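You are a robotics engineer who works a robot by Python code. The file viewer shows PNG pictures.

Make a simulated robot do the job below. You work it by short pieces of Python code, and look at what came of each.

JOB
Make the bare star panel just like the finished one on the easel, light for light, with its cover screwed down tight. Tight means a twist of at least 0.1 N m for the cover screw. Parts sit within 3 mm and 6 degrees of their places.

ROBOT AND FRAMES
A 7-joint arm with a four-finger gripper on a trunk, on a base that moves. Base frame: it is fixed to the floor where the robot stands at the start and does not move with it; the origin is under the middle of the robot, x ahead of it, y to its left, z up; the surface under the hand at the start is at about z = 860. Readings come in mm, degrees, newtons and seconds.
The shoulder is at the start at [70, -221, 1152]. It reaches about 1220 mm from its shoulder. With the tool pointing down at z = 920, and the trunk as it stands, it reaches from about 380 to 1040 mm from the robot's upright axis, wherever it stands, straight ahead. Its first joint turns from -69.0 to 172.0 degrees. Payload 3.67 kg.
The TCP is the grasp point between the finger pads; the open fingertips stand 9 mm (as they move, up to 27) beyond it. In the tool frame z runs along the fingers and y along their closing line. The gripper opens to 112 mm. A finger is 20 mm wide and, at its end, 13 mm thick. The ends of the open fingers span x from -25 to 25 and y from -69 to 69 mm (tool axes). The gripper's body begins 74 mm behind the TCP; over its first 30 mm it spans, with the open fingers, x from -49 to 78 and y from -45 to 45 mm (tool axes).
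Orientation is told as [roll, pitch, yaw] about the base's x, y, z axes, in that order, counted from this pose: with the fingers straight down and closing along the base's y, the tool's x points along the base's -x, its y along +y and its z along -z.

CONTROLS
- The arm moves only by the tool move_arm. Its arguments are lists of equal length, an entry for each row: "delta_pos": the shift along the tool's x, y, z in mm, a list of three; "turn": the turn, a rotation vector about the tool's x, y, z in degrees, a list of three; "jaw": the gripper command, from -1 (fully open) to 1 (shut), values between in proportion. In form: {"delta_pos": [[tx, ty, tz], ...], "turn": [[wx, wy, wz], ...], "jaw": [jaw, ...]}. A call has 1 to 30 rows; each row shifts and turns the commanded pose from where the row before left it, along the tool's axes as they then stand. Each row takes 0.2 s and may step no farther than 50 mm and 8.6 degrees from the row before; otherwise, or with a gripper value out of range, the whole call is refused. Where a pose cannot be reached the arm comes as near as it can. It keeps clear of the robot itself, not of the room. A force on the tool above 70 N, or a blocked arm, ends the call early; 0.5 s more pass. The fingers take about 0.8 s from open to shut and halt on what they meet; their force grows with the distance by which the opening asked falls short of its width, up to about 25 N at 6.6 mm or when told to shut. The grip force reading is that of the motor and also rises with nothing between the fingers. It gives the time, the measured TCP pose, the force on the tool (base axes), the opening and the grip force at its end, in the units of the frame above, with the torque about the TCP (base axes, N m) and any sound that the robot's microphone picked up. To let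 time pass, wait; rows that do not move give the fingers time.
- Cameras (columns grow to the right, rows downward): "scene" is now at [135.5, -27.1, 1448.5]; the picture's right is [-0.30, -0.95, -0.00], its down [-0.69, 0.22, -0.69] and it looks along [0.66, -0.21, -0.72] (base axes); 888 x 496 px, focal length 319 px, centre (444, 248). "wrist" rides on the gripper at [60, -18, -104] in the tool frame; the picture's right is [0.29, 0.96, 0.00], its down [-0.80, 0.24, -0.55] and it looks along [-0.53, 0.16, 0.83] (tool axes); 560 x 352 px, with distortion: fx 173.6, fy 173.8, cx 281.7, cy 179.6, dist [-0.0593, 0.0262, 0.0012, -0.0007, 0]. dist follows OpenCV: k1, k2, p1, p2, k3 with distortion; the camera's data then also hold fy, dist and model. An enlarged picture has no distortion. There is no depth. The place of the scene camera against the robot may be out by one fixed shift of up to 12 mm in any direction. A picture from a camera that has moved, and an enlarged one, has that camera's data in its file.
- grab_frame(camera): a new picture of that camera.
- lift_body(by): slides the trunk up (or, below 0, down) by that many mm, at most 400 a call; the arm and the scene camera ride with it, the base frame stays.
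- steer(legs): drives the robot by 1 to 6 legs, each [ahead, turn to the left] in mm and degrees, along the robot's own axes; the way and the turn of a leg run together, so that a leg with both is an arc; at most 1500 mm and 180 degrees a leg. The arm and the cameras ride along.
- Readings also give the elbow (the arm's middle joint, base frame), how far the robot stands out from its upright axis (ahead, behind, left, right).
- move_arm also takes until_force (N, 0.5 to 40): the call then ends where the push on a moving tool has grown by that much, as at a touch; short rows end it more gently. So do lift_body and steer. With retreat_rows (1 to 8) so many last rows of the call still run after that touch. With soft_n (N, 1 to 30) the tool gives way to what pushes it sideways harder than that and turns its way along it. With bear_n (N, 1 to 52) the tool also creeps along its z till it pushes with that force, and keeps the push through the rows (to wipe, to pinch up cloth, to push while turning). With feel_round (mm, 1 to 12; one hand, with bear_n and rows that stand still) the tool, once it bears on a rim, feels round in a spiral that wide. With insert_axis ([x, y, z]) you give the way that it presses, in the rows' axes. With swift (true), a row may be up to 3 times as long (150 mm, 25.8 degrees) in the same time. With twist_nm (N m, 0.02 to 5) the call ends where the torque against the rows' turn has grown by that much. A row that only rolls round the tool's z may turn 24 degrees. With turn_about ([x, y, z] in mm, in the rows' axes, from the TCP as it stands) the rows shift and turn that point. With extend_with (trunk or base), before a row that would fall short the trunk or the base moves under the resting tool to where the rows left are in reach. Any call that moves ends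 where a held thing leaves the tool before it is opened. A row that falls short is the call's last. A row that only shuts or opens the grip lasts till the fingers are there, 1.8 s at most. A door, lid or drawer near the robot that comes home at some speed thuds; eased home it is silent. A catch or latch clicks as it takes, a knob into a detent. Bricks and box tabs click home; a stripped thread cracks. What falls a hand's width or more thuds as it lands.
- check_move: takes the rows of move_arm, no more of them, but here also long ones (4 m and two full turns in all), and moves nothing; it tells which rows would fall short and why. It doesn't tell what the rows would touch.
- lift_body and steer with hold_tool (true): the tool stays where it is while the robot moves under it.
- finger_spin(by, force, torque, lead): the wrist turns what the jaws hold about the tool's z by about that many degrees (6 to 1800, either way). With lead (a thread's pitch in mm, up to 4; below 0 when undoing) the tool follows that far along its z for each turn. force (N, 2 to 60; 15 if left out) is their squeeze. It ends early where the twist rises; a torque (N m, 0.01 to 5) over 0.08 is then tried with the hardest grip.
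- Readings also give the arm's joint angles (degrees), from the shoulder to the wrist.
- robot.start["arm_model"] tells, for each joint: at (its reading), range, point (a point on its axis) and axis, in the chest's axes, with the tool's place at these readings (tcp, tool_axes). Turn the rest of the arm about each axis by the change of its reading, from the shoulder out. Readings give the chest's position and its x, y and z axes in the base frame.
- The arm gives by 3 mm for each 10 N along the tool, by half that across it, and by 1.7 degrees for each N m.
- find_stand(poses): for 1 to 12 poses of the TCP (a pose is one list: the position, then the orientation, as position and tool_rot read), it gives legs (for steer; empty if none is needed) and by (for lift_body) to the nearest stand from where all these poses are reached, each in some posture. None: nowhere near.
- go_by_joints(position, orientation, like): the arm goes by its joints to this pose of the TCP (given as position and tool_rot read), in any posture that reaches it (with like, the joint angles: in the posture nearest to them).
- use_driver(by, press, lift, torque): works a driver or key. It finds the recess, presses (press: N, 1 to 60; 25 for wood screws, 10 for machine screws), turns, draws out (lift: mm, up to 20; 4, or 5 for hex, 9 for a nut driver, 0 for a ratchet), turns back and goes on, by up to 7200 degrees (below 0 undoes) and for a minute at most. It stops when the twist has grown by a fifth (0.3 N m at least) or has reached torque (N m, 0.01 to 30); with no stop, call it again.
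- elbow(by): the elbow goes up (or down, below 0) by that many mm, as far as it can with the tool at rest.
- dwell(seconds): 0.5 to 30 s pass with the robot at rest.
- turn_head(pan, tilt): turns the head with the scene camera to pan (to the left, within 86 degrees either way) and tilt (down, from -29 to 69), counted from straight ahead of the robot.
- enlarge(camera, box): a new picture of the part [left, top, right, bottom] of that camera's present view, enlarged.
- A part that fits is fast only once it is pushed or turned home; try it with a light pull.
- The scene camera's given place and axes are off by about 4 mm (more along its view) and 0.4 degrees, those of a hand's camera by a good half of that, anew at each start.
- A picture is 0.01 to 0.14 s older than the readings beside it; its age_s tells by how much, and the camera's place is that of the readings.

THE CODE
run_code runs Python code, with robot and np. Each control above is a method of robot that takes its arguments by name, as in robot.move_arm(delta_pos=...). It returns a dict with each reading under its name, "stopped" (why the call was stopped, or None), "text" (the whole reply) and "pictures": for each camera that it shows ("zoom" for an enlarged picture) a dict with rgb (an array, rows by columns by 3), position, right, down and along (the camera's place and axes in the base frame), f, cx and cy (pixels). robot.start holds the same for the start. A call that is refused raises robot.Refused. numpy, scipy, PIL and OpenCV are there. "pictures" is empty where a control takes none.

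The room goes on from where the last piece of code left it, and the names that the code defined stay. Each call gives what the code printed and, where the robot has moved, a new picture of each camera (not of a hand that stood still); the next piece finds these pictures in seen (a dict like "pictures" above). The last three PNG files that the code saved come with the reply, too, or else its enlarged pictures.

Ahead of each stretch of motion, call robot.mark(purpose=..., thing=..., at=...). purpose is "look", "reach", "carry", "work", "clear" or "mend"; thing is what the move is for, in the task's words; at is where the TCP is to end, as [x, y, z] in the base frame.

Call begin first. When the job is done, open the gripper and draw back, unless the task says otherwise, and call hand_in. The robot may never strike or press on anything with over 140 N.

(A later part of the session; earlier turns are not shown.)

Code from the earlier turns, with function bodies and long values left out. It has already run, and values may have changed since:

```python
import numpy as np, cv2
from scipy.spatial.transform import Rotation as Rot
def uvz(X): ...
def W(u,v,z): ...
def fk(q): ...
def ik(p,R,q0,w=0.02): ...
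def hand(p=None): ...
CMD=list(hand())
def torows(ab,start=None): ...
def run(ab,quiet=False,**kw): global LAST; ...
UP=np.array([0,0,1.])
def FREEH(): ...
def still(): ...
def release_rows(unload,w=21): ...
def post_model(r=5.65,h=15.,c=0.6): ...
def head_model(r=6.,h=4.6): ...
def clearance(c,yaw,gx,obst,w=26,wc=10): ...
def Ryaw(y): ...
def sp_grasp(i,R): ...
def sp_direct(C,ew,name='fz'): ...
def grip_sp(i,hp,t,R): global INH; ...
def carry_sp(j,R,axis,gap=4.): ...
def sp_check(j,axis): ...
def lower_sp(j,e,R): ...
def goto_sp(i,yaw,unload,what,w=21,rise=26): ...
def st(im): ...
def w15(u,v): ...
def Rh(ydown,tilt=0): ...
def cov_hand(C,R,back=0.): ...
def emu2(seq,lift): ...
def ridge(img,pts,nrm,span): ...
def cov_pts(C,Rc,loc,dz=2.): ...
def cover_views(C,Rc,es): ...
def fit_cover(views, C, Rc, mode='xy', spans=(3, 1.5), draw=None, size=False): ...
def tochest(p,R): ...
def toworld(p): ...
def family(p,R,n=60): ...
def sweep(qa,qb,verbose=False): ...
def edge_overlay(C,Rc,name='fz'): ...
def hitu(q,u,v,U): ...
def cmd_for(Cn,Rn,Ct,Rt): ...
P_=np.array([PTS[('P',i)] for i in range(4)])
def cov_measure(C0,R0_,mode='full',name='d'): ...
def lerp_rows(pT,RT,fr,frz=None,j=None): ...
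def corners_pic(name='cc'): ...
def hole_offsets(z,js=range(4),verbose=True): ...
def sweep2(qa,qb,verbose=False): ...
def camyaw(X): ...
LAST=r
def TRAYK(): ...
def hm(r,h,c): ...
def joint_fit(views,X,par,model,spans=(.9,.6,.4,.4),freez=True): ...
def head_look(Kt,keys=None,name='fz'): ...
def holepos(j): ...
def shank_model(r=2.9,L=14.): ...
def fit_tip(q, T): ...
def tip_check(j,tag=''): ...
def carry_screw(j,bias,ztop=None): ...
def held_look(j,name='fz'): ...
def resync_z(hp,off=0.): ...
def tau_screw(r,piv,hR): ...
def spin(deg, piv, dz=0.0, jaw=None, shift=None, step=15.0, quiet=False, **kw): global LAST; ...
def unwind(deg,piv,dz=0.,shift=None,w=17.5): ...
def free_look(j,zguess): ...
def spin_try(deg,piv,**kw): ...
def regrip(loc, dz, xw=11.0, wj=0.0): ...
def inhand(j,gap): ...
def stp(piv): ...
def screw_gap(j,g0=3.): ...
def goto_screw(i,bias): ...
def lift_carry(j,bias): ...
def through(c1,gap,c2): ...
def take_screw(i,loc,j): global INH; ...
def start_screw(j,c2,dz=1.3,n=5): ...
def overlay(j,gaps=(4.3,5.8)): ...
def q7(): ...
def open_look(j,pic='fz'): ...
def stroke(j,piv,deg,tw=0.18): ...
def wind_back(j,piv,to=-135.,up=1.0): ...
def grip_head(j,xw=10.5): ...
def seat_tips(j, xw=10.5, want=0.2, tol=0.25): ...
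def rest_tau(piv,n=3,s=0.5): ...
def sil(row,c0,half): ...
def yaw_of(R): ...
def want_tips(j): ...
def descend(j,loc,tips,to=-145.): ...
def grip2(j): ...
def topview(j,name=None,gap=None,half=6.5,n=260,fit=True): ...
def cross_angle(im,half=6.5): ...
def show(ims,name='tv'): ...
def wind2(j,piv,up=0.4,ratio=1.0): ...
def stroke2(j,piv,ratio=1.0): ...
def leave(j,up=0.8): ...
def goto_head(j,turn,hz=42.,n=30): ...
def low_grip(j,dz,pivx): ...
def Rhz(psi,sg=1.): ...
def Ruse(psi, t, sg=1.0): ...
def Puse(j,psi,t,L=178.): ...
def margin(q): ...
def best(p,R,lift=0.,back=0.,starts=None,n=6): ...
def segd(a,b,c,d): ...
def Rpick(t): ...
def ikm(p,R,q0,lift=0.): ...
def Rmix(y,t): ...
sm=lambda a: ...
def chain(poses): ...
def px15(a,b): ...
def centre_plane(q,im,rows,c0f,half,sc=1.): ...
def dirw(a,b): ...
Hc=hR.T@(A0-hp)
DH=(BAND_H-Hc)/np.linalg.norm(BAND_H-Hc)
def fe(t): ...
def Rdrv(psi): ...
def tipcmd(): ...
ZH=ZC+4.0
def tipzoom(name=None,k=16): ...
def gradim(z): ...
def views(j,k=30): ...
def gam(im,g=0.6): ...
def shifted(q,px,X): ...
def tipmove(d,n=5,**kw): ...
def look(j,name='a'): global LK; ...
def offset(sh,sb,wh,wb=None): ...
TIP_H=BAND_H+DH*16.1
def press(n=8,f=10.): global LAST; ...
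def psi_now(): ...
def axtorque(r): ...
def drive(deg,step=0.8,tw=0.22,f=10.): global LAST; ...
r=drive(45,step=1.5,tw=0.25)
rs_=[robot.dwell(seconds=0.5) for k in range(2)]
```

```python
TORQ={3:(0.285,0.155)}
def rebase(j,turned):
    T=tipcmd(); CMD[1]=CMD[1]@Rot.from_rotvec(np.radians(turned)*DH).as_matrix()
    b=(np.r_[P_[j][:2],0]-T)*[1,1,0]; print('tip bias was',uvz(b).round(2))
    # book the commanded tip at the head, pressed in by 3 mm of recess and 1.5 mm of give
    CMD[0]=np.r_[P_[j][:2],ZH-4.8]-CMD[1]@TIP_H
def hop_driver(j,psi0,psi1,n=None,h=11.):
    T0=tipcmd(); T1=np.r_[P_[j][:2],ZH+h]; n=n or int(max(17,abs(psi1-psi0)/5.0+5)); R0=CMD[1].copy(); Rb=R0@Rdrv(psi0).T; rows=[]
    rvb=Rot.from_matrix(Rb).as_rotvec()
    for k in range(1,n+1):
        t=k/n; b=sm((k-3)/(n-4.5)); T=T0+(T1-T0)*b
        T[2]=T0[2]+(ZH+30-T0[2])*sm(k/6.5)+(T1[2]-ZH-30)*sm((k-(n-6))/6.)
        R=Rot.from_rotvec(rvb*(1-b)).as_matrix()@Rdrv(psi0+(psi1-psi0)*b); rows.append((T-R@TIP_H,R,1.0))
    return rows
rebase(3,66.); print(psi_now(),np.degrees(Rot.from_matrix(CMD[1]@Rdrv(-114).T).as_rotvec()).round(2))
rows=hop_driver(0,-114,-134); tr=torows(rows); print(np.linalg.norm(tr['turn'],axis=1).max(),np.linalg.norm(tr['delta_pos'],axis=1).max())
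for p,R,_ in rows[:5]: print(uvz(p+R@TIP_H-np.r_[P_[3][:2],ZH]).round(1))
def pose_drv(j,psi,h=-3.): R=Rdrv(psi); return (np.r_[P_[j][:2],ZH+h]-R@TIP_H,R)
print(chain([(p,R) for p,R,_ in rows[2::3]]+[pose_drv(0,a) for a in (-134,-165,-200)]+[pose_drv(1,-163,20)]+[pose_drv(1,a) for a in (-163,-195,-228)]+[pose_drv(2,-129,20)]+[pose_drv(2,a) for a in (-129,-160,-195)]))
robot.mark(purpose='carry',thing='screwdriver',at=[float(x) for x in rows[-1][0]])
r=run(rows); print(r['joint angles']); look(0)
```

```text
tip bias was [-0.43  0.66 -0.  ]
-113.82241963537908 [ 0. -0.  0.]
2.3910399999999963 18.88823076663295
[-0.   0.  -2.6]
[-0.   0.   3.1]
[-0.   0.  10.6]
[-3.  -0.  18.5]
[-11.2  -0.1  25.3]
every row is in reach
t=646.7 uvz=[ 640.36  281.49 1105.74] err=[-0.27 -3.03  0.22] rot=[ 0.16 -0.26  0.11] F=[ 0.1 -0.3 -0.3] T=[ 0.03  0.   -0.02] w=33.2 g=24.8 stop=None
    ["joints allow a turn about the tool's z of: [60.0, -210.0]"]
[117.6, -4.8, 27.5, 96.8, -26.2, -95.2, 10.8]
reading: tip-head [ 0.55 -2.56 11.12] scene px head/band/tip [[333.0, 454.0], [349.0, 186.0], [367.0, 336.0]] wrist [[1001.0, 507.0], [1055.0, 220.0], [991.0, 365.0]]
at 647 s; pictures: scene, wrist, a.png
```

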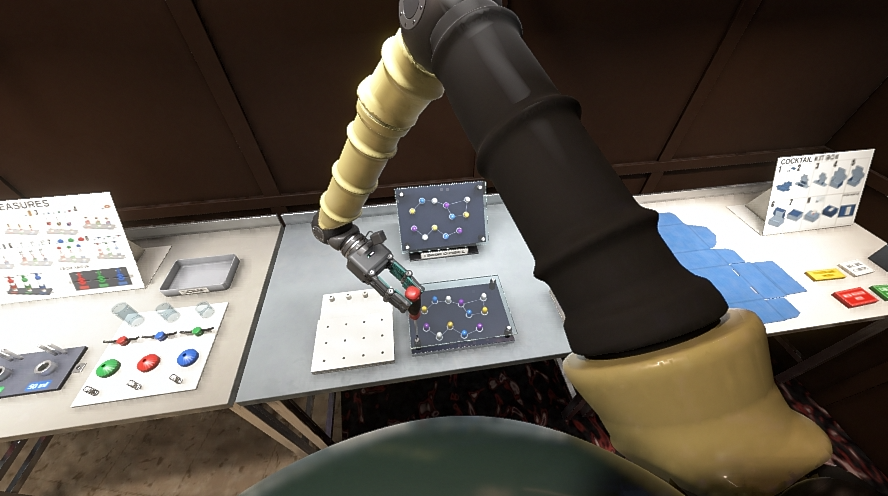

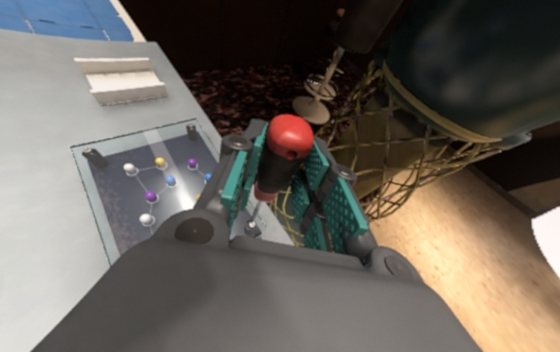

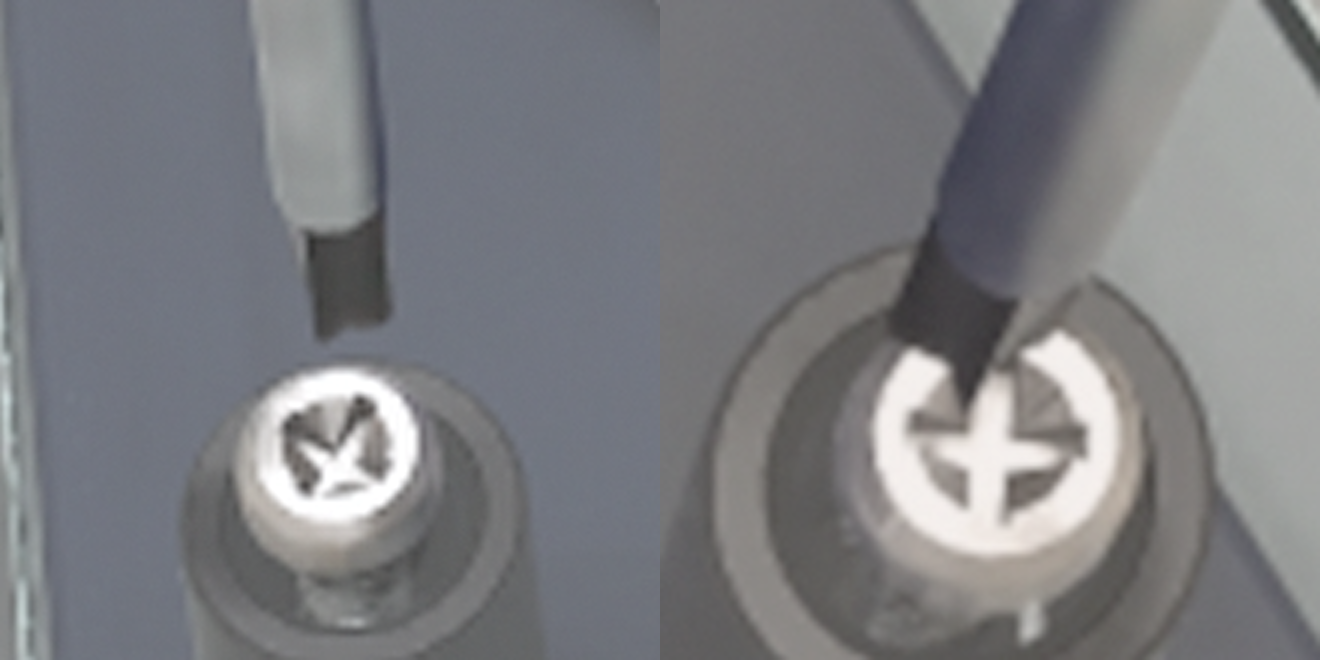

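```python
t1,t2,BAND_H=offset((337,443),(327,184),(996,433),(1020,220)); 
DHn=(BAND_H-Hc)/np.linalg.norm(BAND_H-Hc); print(BAND_H.round(2),DHn.round(4),np.degrees(np.arccos(DHn@DH)).round(2))
```

```text
tip-head: both [ 1.94 -1.21  8.13] [0.13, 0.13]  wrist+reading [ 2.57 -0.91 10.3 ]
[-139.21   -2.78   84.4 ] [-0.912 -0.017  0.411] 0.65
at 647 s; pictures: none, as the robot has not moved
```

```python
DH=DHn; TIP_H=BAND_H+DH*16.1
robot.mark(purpose='work',thing='cover screw',at=[float(x) for x in CMD[0]-UP*12])
def press(n=8,f=10.):
    global LAST
    h0=hand()[0]
    r=robot.move_arm(delta_pos=[[0.,0.,0.]]*n,turn=[[0.,0.,0.]]*n,jaw=[1.0]*n,bear_n=f,insert_axis=[float(x) for x in DH]); LAST=r
    print('moved',uvz(hand()[0]-h0).round(2),'F',r['wrist_force'],'T',r['torque'],r['stopped']); return r
r=tipmove(W(-1.7,1.0,-6.8),4); r=press(7); look(0)
```

```text
t=647.8 uvz=[ 639.31  282.84 1098.06] err=[ 0.38 -2.69 -0.65] rot=[ 0.26 -0.18  0.18] F=[-0.2  0.5  0.2] T=[ 0.05 -0.02  0.01] w=33.2 g=24.9 stop=None
    ["joints allow a turn about the tool's z of: [60.0, -210.0]"]
moved [-0.27  0.59 -4.37] F [-0.2, -0.2, 8.4] T [-0.02, 0.19, -0.01] None
reading: tip-head [-0.72 -1.45 -1.  ] scene px head/band/tip [[332.0, 451.0], [340.0, 323.0], [361.0, 469.0]] wrist [[1000.0, 400.0], [1060.0, 220.0], [992.0, 363.0]]
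at 649 s; pictures: scene, wrist, a.png
```

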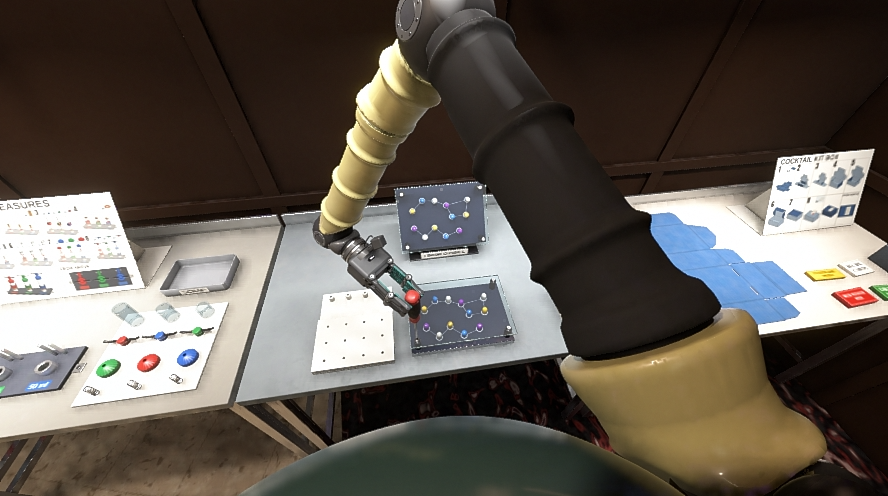

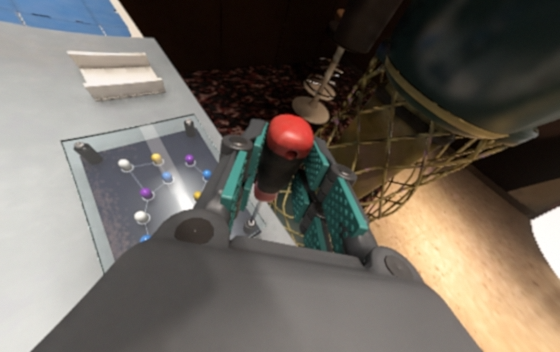

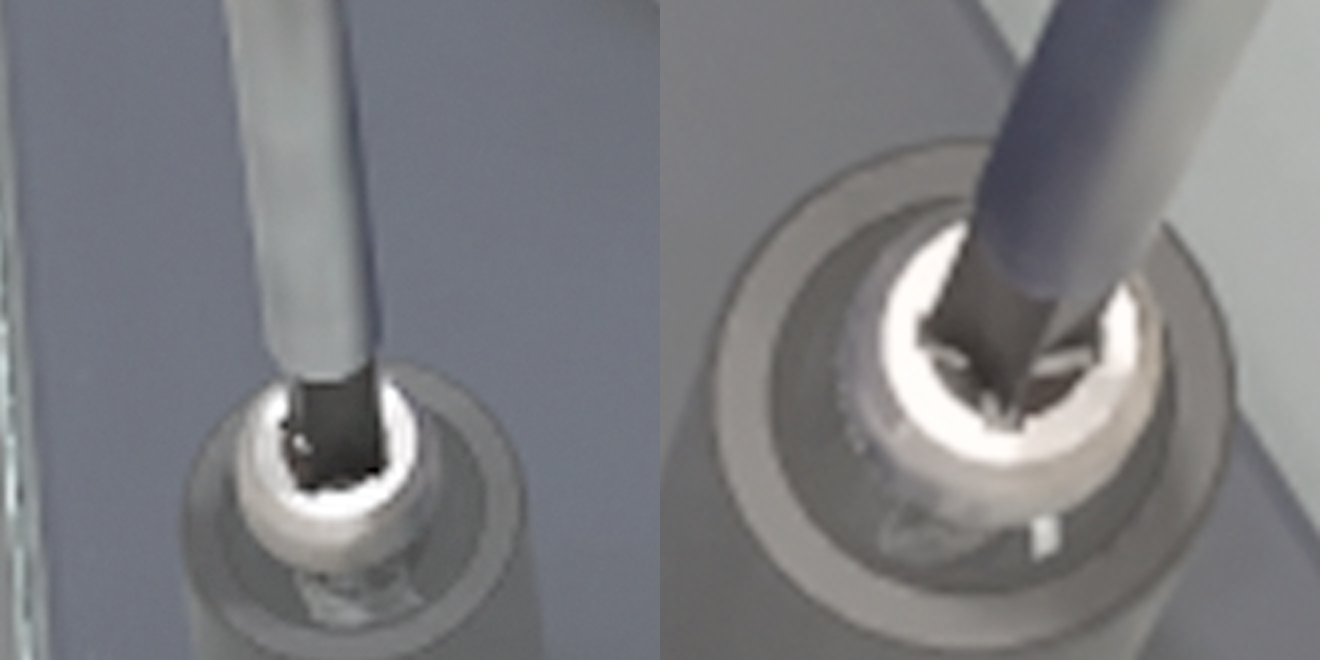

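```python
r=drive(60,step=2.0,tw=0.30); print(r['joint angles'])
rs_=[robot.dwell(seconds=0.5) for k in range(1)]; print([round(axtorque(x),3) for x in rs_],[x['mean force'] for x in rs_]); look(0)
```

```text
t 659.3 psi -134.0 -> 166.2 tip moved [-1.11  1.02 -1.15] F [-0.8, 1.6, 10.7] T [0.34, 0.15, 0.25] about the axis 0.269 w 33.2 None []
[117.4, 13.8, 20.4, 100.2, 6.9, -79.0, 28.0]
[np.float64(0.181)] [[-0.04, 1.25, 10.55]]
reading: tip-head [-1.79 -0.5  -2.12] scene px head/band/tip [[331.0, 452.0], [327.0, 351.0], [346.0, 500.0]] wrist [[1017.0, 395.0], [1060.0, 220.0], [992.0, 363.0]]
at 660 s; pictures: scene, wrist, a.png
```

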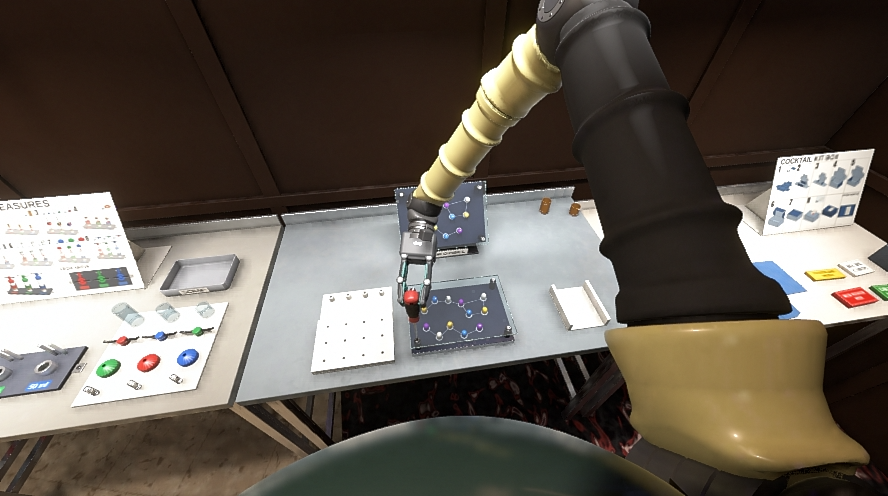

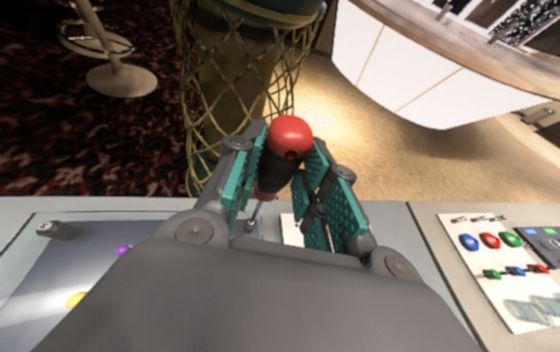

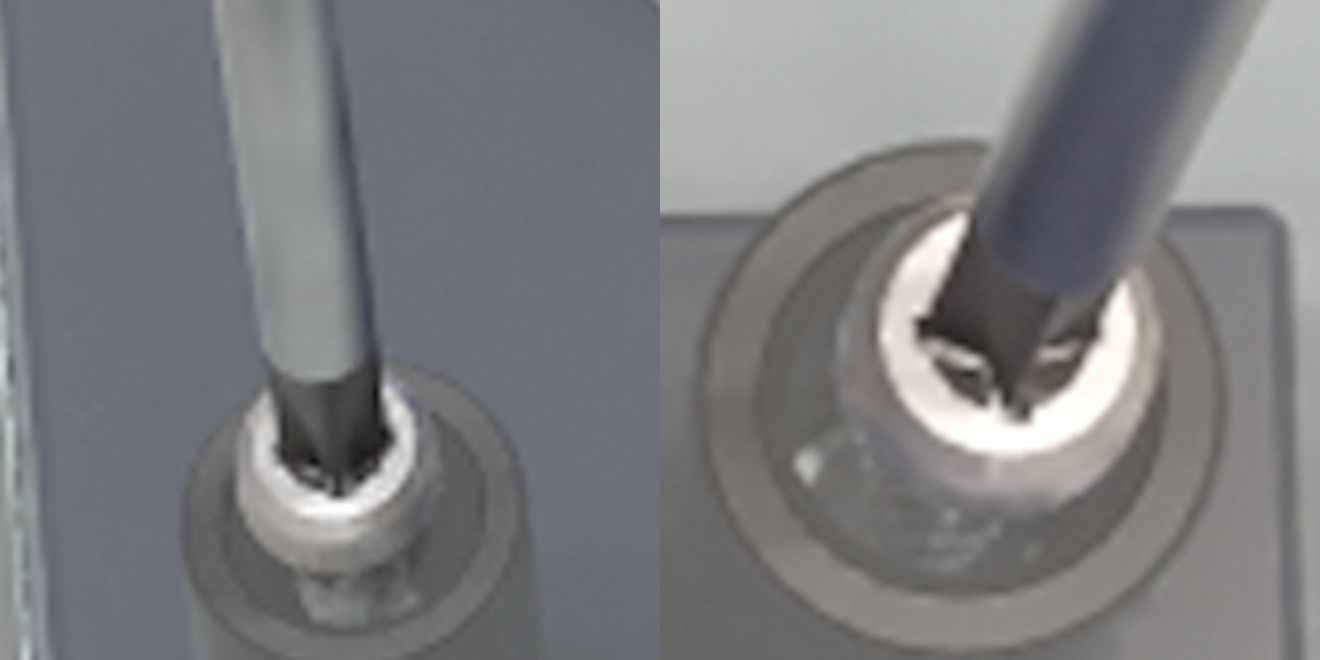

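```python
TORQ[0]=(0.269,0.181)
rebase(0,60.)
rows=hop_driver(1,-194,-161.5,n=19,h=10.); tr=torows(rows); print(np.linalg.norm(tr['turn'],axis=1).max(),np.linalg.norm(tr['delta_pos'],axis=1).max())
print(chain([(p,R) for p,R,_ in rows[2::3]]+[pose_drv(1,a) for a in (-161,-195,-228)]))
robot.mark(purpose='carry',thing='screwdriver',at=[float(x) for x in rows[-1][0]])
r=run(rows); print(r['joint angles']); look(1)
```

```text
tip bias was [ 0.66 -0.23 -0.  ]
3.3825975965297714 24.205517466825153
every row is in reach
t=663.9 uvz=[ 646.41   27.3  1103.54] err=[-0.75 -4.28 -1.18] rot=[ 0.3  -0.29  0.21] F=[-0.   0.3 -1.3] T=[-0.01 -0.    0.  ] w=33.2 g=24.7 stop=None
    ["joints allow a turn about the tool's z of: [210.0, -210.0]"]
[122.4, 19.0, 9.8, 104.4, -25.8, -89.1, 8.6]
reading: tip-head [ 0.19 -3.41  8.69] scene px head/band/tip [[333.0, 451.0], [462.0, 206.0], [416.0, 359.0]] wrist [[1043.0, 477.0], [1060.0, 220.0], [992.0, 363.0]]
at 664 s; pictures: scene, wrist, a.png
```

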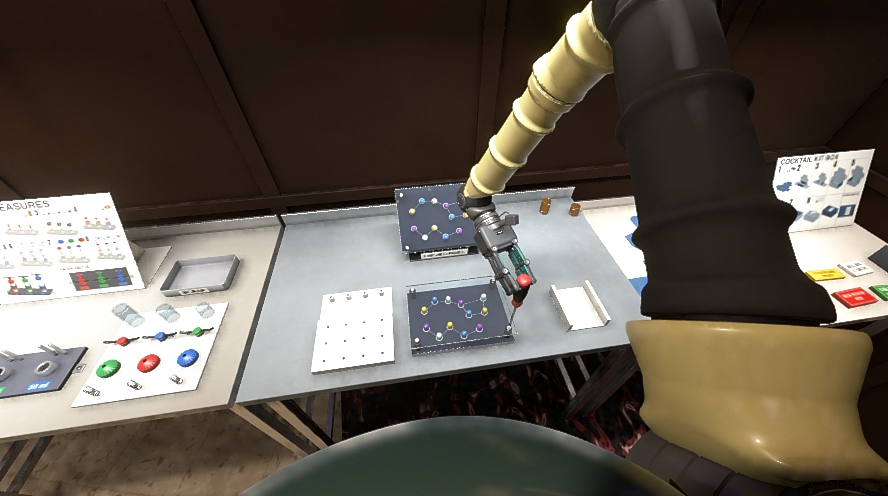

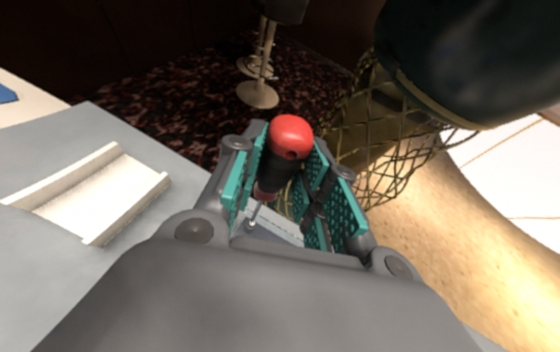

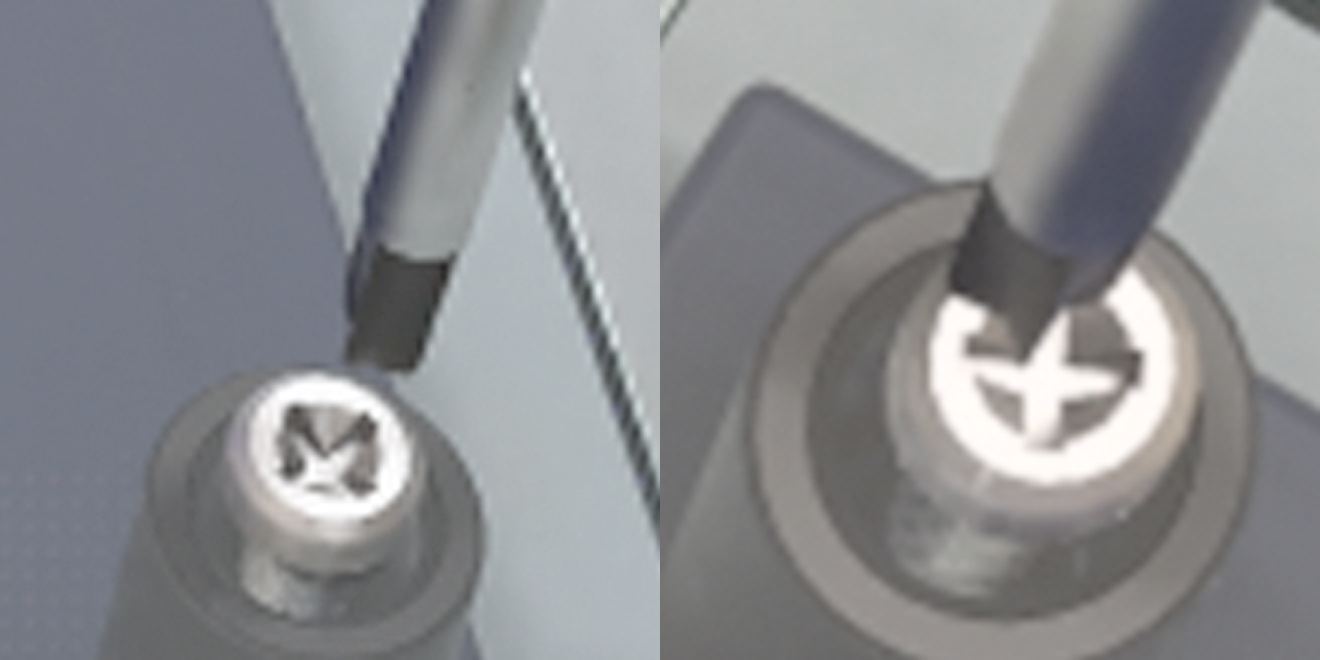

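```python
t1,t2,BAND_H=offset((326,444),(415,211),(1052,360),(1077,176))
DHn=(BAND_H-Hc)/np.linalg.norm(BAND_H-Hc); print(BAND_H.round(2),DHn.round(4),np.degrees(np.arccos(DHn@DH)).round(2))
DH=DHn; TIP_H=BAND_H+DH*16.1
t=0.7*t1+0.3*t2; assert np.linalg.norm(t[:2])<5 and 4<t[2]<14 and np.linalg.norm(t1-t2)<3.5
robot.mark(purpose='work',thing='cover screw',at=[float(x) for x in CMD[0]-UP*12])
r=tipmove(-t*[0.88,0.88,0]-UP*(t[2]-2.2),4); look(1)
```

```text
tip-head: both [ 1.39 -1.92  5.78] [0.06, 0.06]  wrist+reading [ 2.19 -1.79  8.04]
[-138.17   -2.56   85.48] [-0.908 -0.015  0.418] 0.48
t=665.0 uvz=[ 646.73   29.99 1099.18] err=[ 1.01 -3.24 -1.29] rot=[ 0.38 -0.18  0.17] F=[-0.6 -0.1 -0.4] T=[ 0.03 -0.02 -0.02] w=33.2 g=24.4 stop=None
    ["joints allow a turn about the tool's z of: [210.0, -210.0]"]
reading: tip-head [-1.38 -0.74  4.85] scene px head/band/tip [[332.0, 453.0], [410.0, 274.0], [365.0, 428.0]] wrist [[967.0, 447.0], [1056.0, 222.0], [990.0, 363.0]]
at 665 s; pictures: scene, wrist, a.png
```

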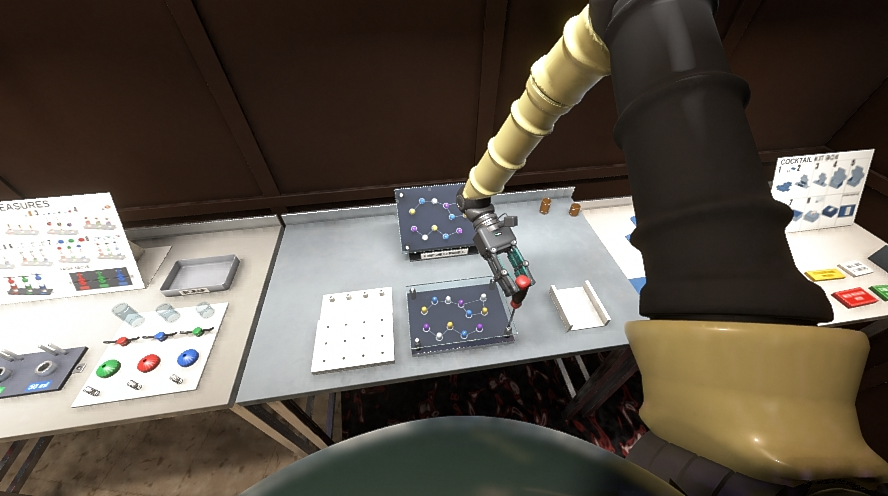

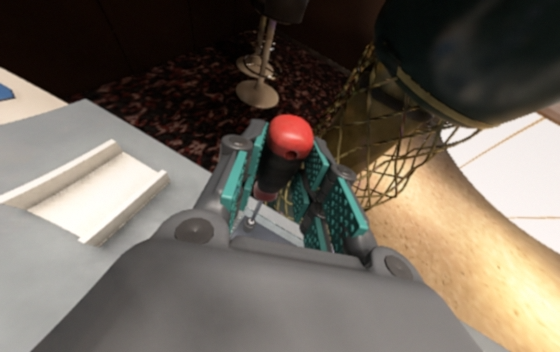

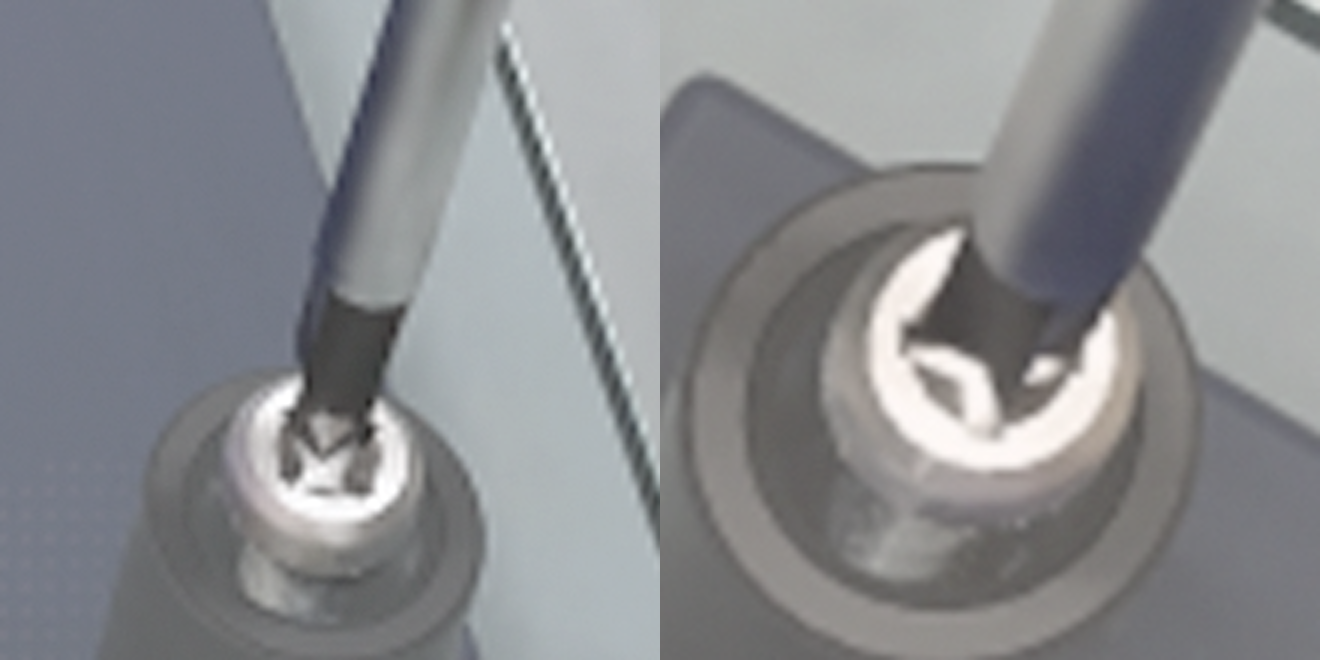

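```python
t1,t2,_=offset((326,446),(365,261),(993,347))
assert np.linalg.norm(t1[:2])<1.3
r=press(7); look(1)
```

```text
tip-head: both [1.03 0.23 1.62] [0.0, 0.0]  wrist+reading [1.78 0.31 3.78]
moved [-0.15  0.69 -5.48] F [-0.5, 0.5, 8.2] T [-0.02, 0.25, -0.01] None
reading: tip-head [-2.55 -0.53 -0.5 ] scene px head/band/tip [[334.0, 452.0], [398.0, 342.0], [355.0, 496.0]] wrist [[967.0, 428.0], [1056.0, 222.0], [990.0, 363.0]]
at 667 s; pictures: scene, wrist, a.png
```

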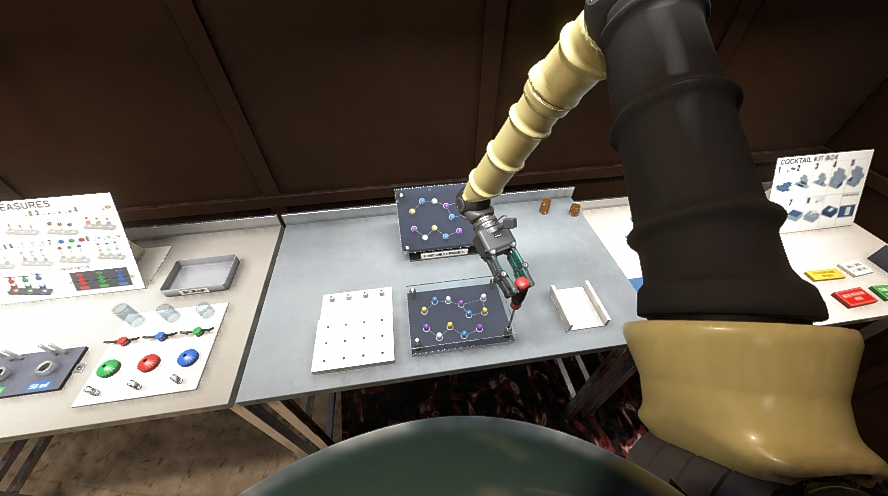

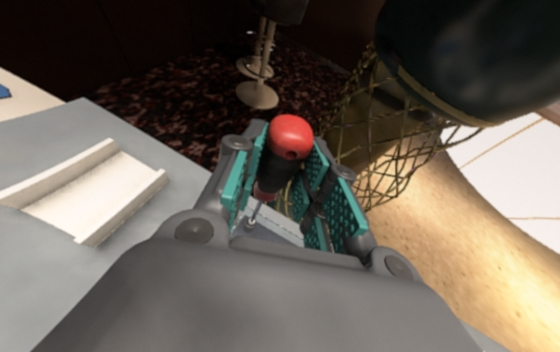

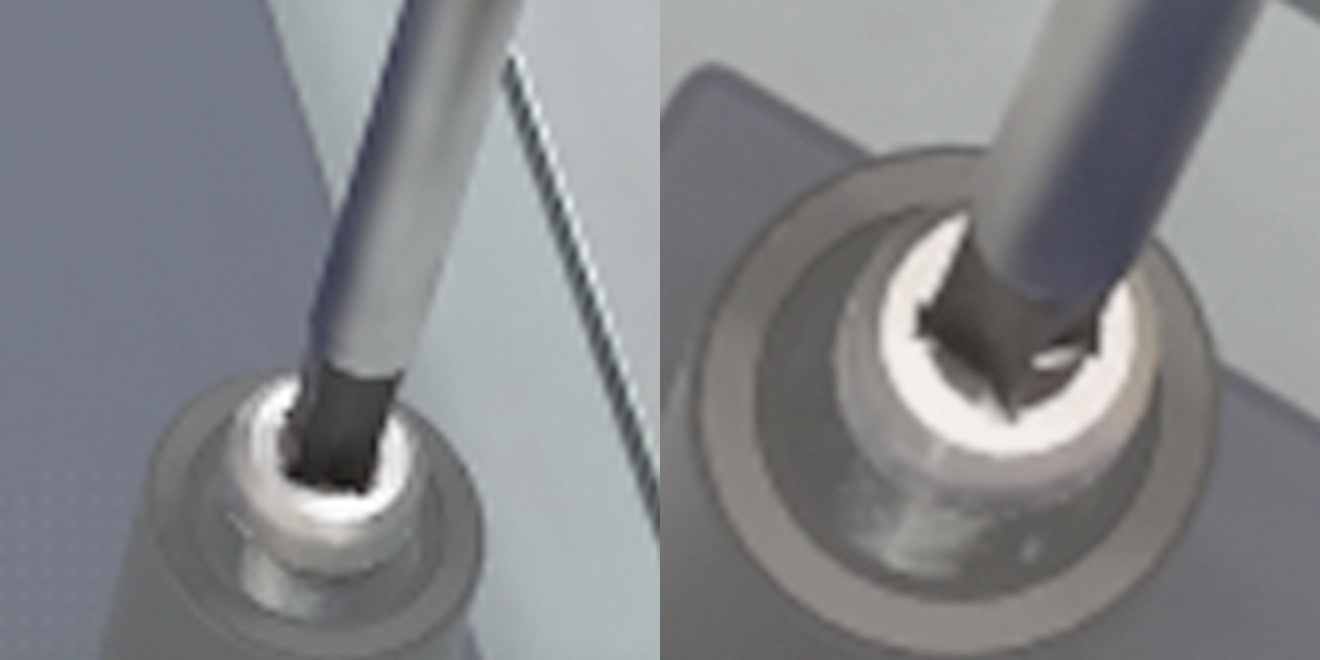

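```python
r=drive(60,step=2.0,tw=0.30); print(r['joint angles']); rA=r
rs_=[robot.dwell(seconds=0.5) for k in range(1)]; print([round(axtorque(x),3) for x in rs_],[x['mean force'] for x in rs_]); look(1)
```

```text
t 676.2 psi -161.4 -> 139.0 tip moved [-1.35  0.38 -0.87] F [-0.8, 1.1, 7.4] T [0.28, 0.07, 0.28] about the axis 0.279 w 33.2 None []
[127.8, 38.2, -0.8, 106.4, 6.4, -76.3, 24.4]
[np.float64(0.213)] [[0.06, 0.59, 7.61]]
reading: tip-head [-2.03  1.15 -0.72] scene px head/band/tip [[331.0, 451.0], [365.0, 338.0], [319.0, 493.0]] wrist [[992.0, 423.0], [1056.0, 222.0], [990.0, 363.0]]
at 677 s; pictures: scene, wrist, a.png
```

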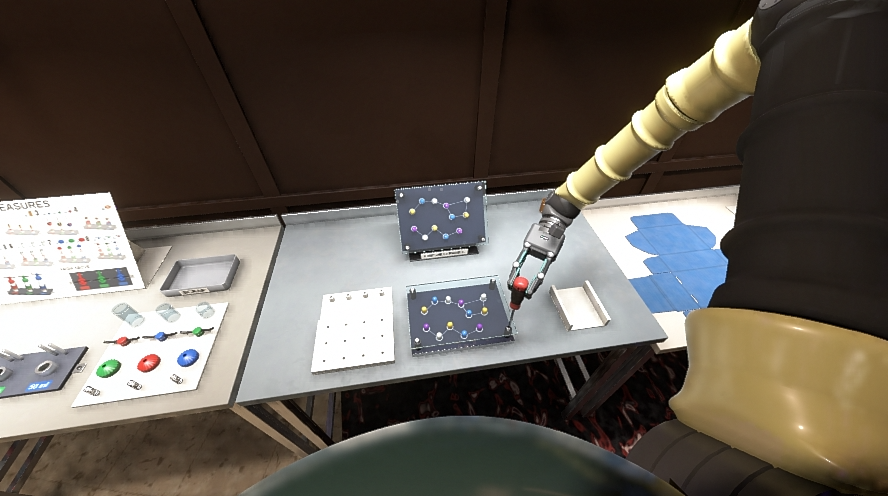

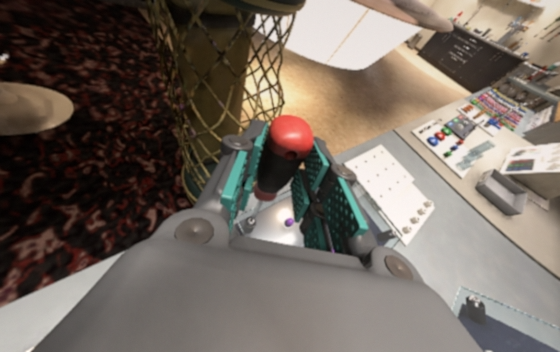

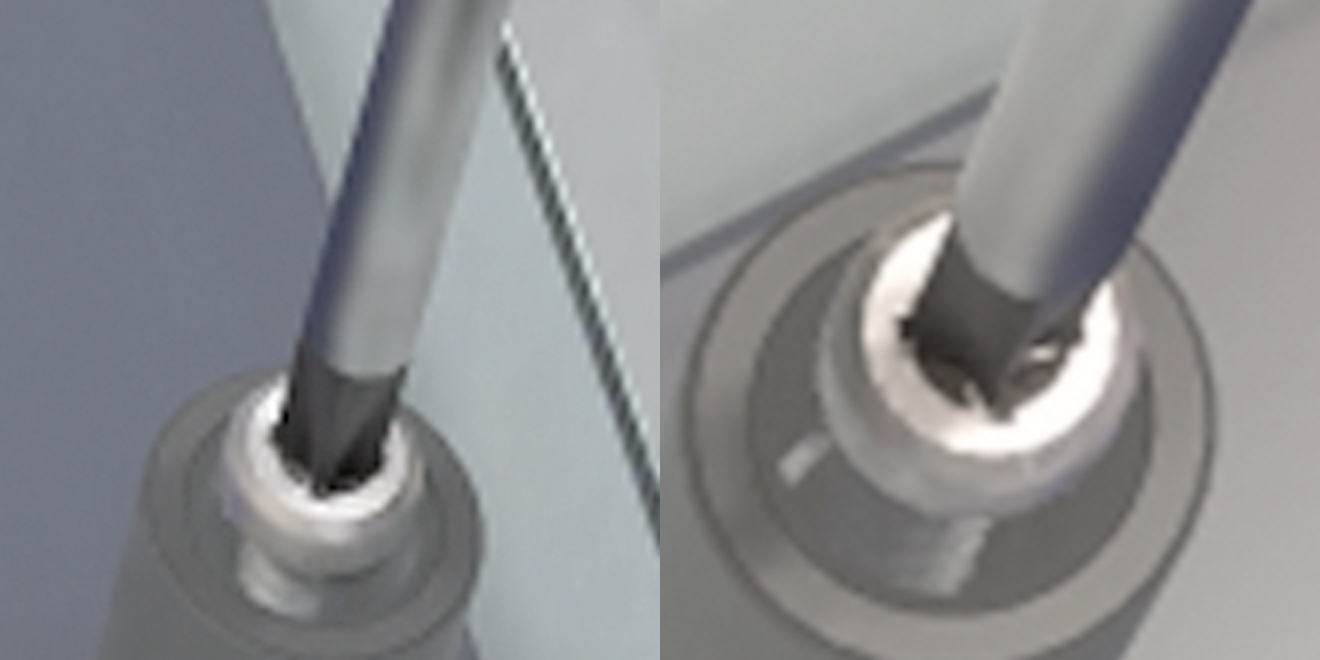

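```python
TORQ[1]=(0.279,0.213)
rebase(1,60.)
rows=hop_driver(2,-221.5,-217.5,n=17,h=10.); tr=torows(rows); print(np.linalg.norm(tr['turn'],axis=1).max(),np.linalg.norm(tr['delta_pos'],axis=1).max())
txt=chain([(p,R) for p,R,_ in rows[2::3]]+[pose_drv(2,a) for a in (-217,-240,-260,-283)]); print(txt)
q=np.array(LAST['joint angles'])
for a in (-217,-240,-260,-283):
    q,e=ik(*tochest(*pose_drv(2,a)),q); print(a,q.round(0),round(e,1),uvz(toworld(fk(q)[2][3])).round(0),uvz(toworld(fk(q)[2][5])).round(0))
assert txt.startswith('every')
robot.mark(purpose='carry',thing='screwdriver',at=[float(x) for x in rows[-1][0]])
r=run(rows); print(r['joint angles']); look(2)
```

```text
tip bias was [ 2.97 -1.38 -0.  ]
0.4779179853736055 19.535191174897587
every row is in reach
-217 [116.  31.   7.  80.   9. -93.  26.] 0.0 [ 649. -142. 1542.] [ 969. -107. 1184.]
-240 [121.  38.   3.  89.  21. -79.  32.] 0.0 [ 609. -203. 1563.] [ 903. -165. 1184.]
-260 [128.  44.  -0.  98.  31. -64.  34.] 0.0 [ 565. -254. 1580.] [ 831. -192. 1184.]
-283 [136.  53.  -3. 110.  45. -44.  31.] 0.0 [ 500. -320. 1578.] [ 743. -189. 1184.]
t=681.2 uvz=[ 804.74   10.79 1105.68] err=[-3.6  -3.42  1.29] rot=[ 0.25 -0.15 -0.22] F=[ 0.2  0.8 -1.1] T=[-0.04 -0.04 -0.01] w=33.2 g=24.7 stop=None
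    ["joints allow a turn about the tool's z of: [180.0, -230.0]"]
[117.4, 31.4, 6.5, 81.0, 9.5, -92.9, 26.2]
reading: tip-head [-3.09 -2.57 11.31] scene px head/band/tip [[332.0, 454.0], [435.0, 209.0], [405.0, 374.0]] wrist [[1046.0, 500.0], [1056.0, 222.0], [990.0, 363.0]]
at 681 s; pictures: scene, wrist, a.png
```

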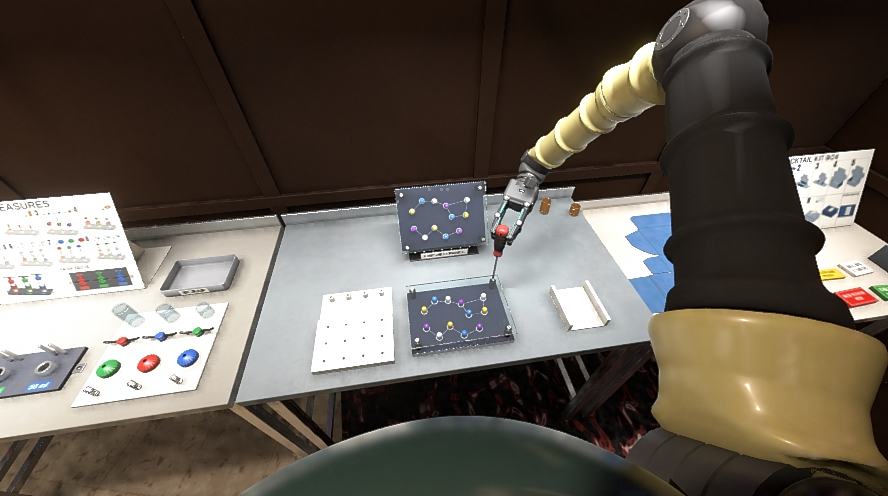

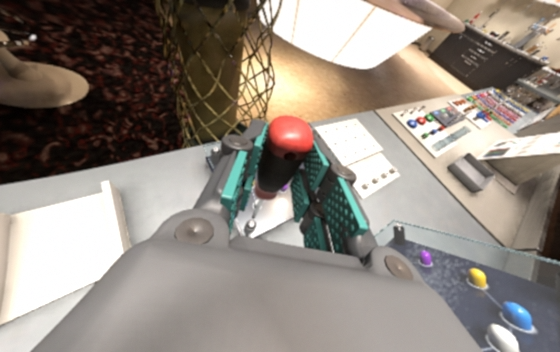

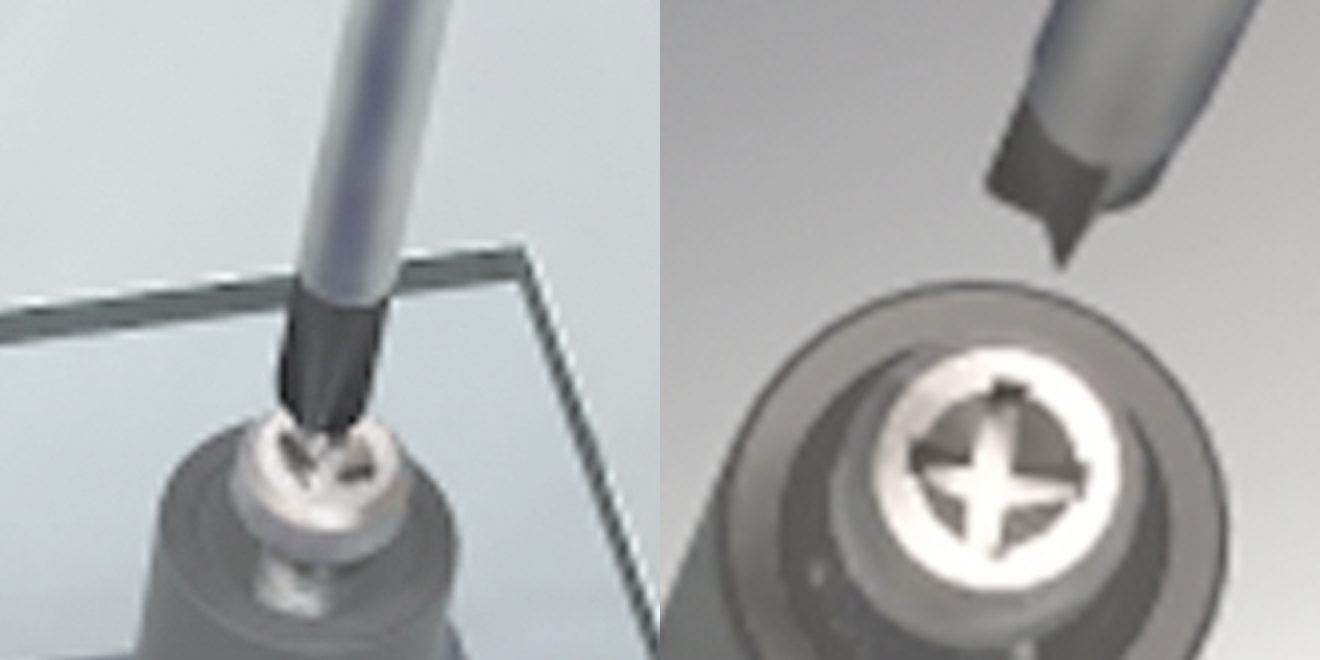

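```python
t1,t2,BAND_H=offset((324,458),(349,267),(997,468),(1112,82))
DHn=(BAND_H-Hc)/np.linalg.norm(BAND_H-Hc); print(BAND_H.round(2),DHn.round(4),np.degrees(np.arccos(DHn@DH)).round(2))
DH=DHn; TIP_H=BAND_H+DH*16.1
t1,t2,_=offset((324,458),(349,267),(997,468)); print('axis now',uvz(hand()[1]@DH).round(3))
t=0.75*t1+0.25*t2; assert np.linalg.norm(t[:2])<8 and 4<t[2]<15 and np.linalg.norm(t1-t2)<4
robot.mark(purpose='work',thing='cover screw',at=[float(x) for x in CMD[0]-UP*12])
# set the shaft upright about the tip while centring
ax=hand()[1]@DH; rv=np.cross(ax,-UP); T0=tipcmd(); R0=CMD[1].copy(); d=-t*[0.92,0.92,0]-UP*(t[2]-3.0); rows=[]
for k in range(6):
    a=sm((k+1)/6*0.9+0.1); R=Rot.from_rotvec(rv*a).as_matrix()@R0; rows.append((T0+d*a-R@TIP_H,R,1.0))
r=run(rows); look(2)
```

```text
tip-head: both [-5.19  2.7   9.67] [0.03, 0.03]  wrist+reading [-4.43  1.82 12.89]
[-134.81   -1.83   88.88] [-0.897 -0.011  0.442] 1.53
tip-head: both [-5.49  3.01  9.67] [0.03, 0.03]  wrist+reading [-4.73  2.13 12.9 ]
axis now [-0.016  0.024 -1.   ]
t=682.5 uvz=[ 806.65   14.14 1100.32] err=[-3.76 -1.67  2.81] rot=[ 0.31 -0.05 -0.24] F=[ 0.  -0.1 -0.4] T=[ 0.01 -0.02  0.02] w=33.2 g=24.8 stop=None
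    ["joints allow a turn about the tool's z of: [180.0, -240.0]"]
reading: tip-head [-2.15  0.35  7.04] scene px head/band/tip [[332.0, 453.0], [376.0, 245.0], [348.0, 410.0]] wrist [[981.0, 478.0], [1055.0, 229.0], [991.0, 365.0]]
at 683 s; pictures: scene, wrist, a.png
```

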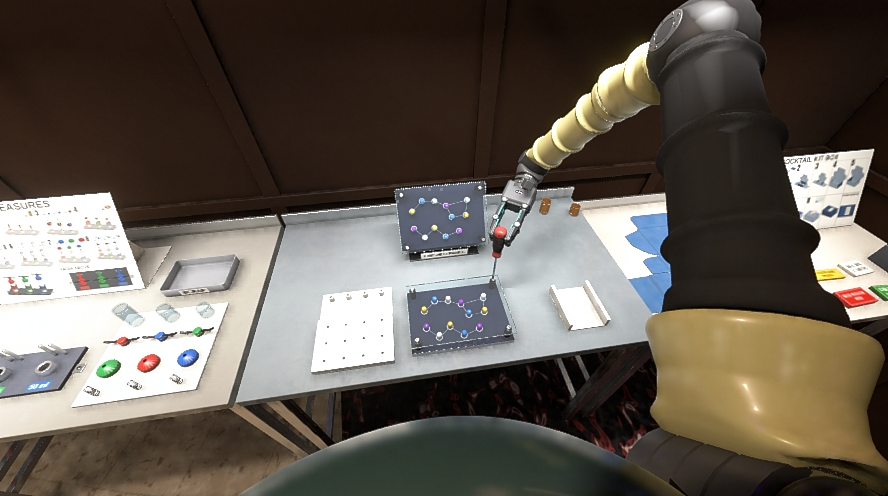

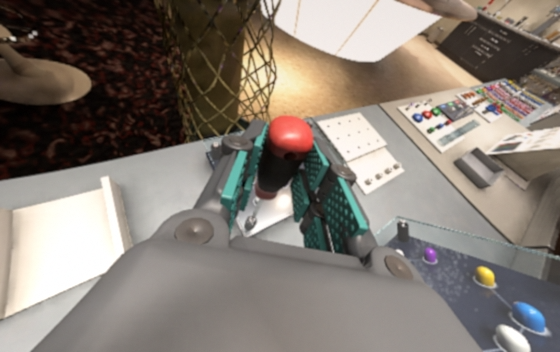

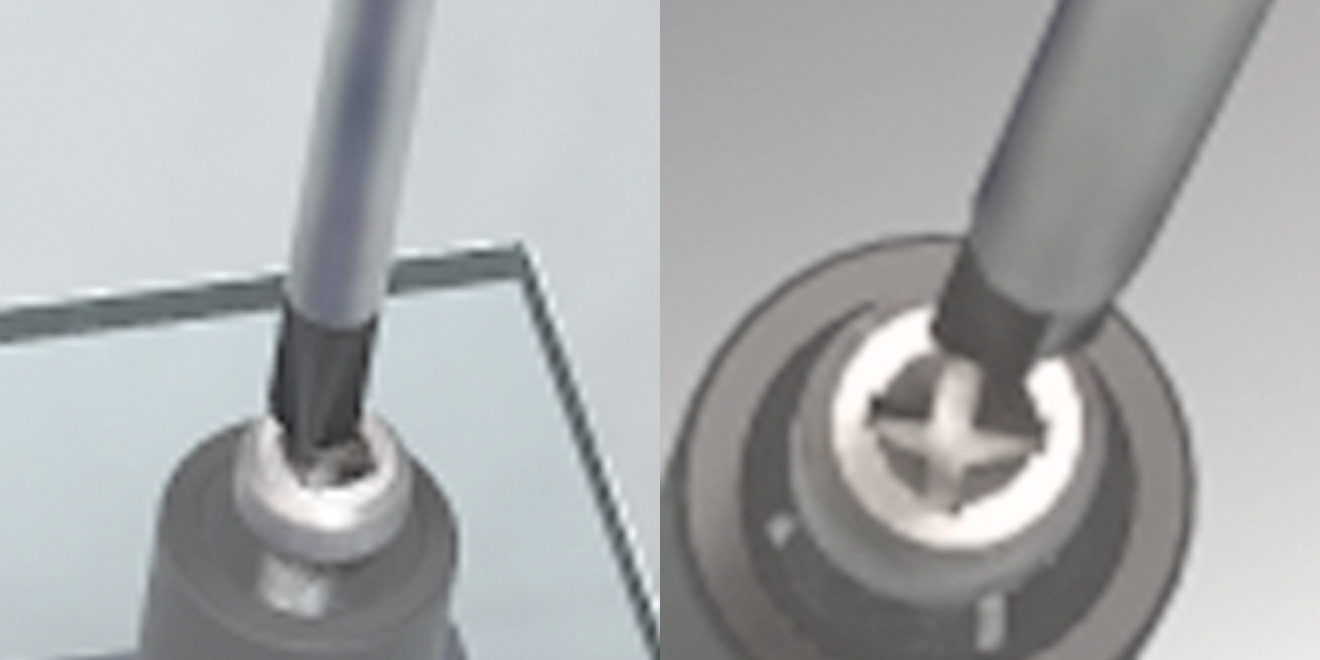

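```python
t1,t2,_=offset((324,458),(336,287),(958,424),(1058,227))
t=0.8*t1+0.2*t2; assert np.linalg.norm(t[:2])<3.5 and 1<t[2]<7
r=tipmove(-t*[0.85,0.85,0]-UP*max(t[2]-2.0,0),3); r=press(7); look(2)
```

```text
tip-head: both [-1.04  1.56  2.36] [0.01, 0.01]  wrist+reading [-0.11  0.46  6.66]
t=683.2 uvz=[ 807.8    13.19 1098.78] err=[-3.34 -1.49  2.49] rot=[ 0.26 -0.04 -0.25] F=[ 0.6 -0.2 -0.4] T=[-0.01 -0.03 -0.02] w=33.2 g=24.9 stop=None
    ["joints allow a turn about the tool's z of: [180.0, -230.0]"]
moved [ 0.53 -0.12 -4.86] F [-0.8, -1.2, 7.0] T [-0.02, 0.16, 0.04] None
reading: tip-head [-1.68 -0.69  0.75] scene px head/band/tip [[332.0, 454.0], [379.0, 302.0], [351.0, 466.0]] wrist [[1026.0, 406.0], [1055.0, 229.0], [991.0, 365.0]]
at 685 s; pictures: scene, wrist, a.png
```

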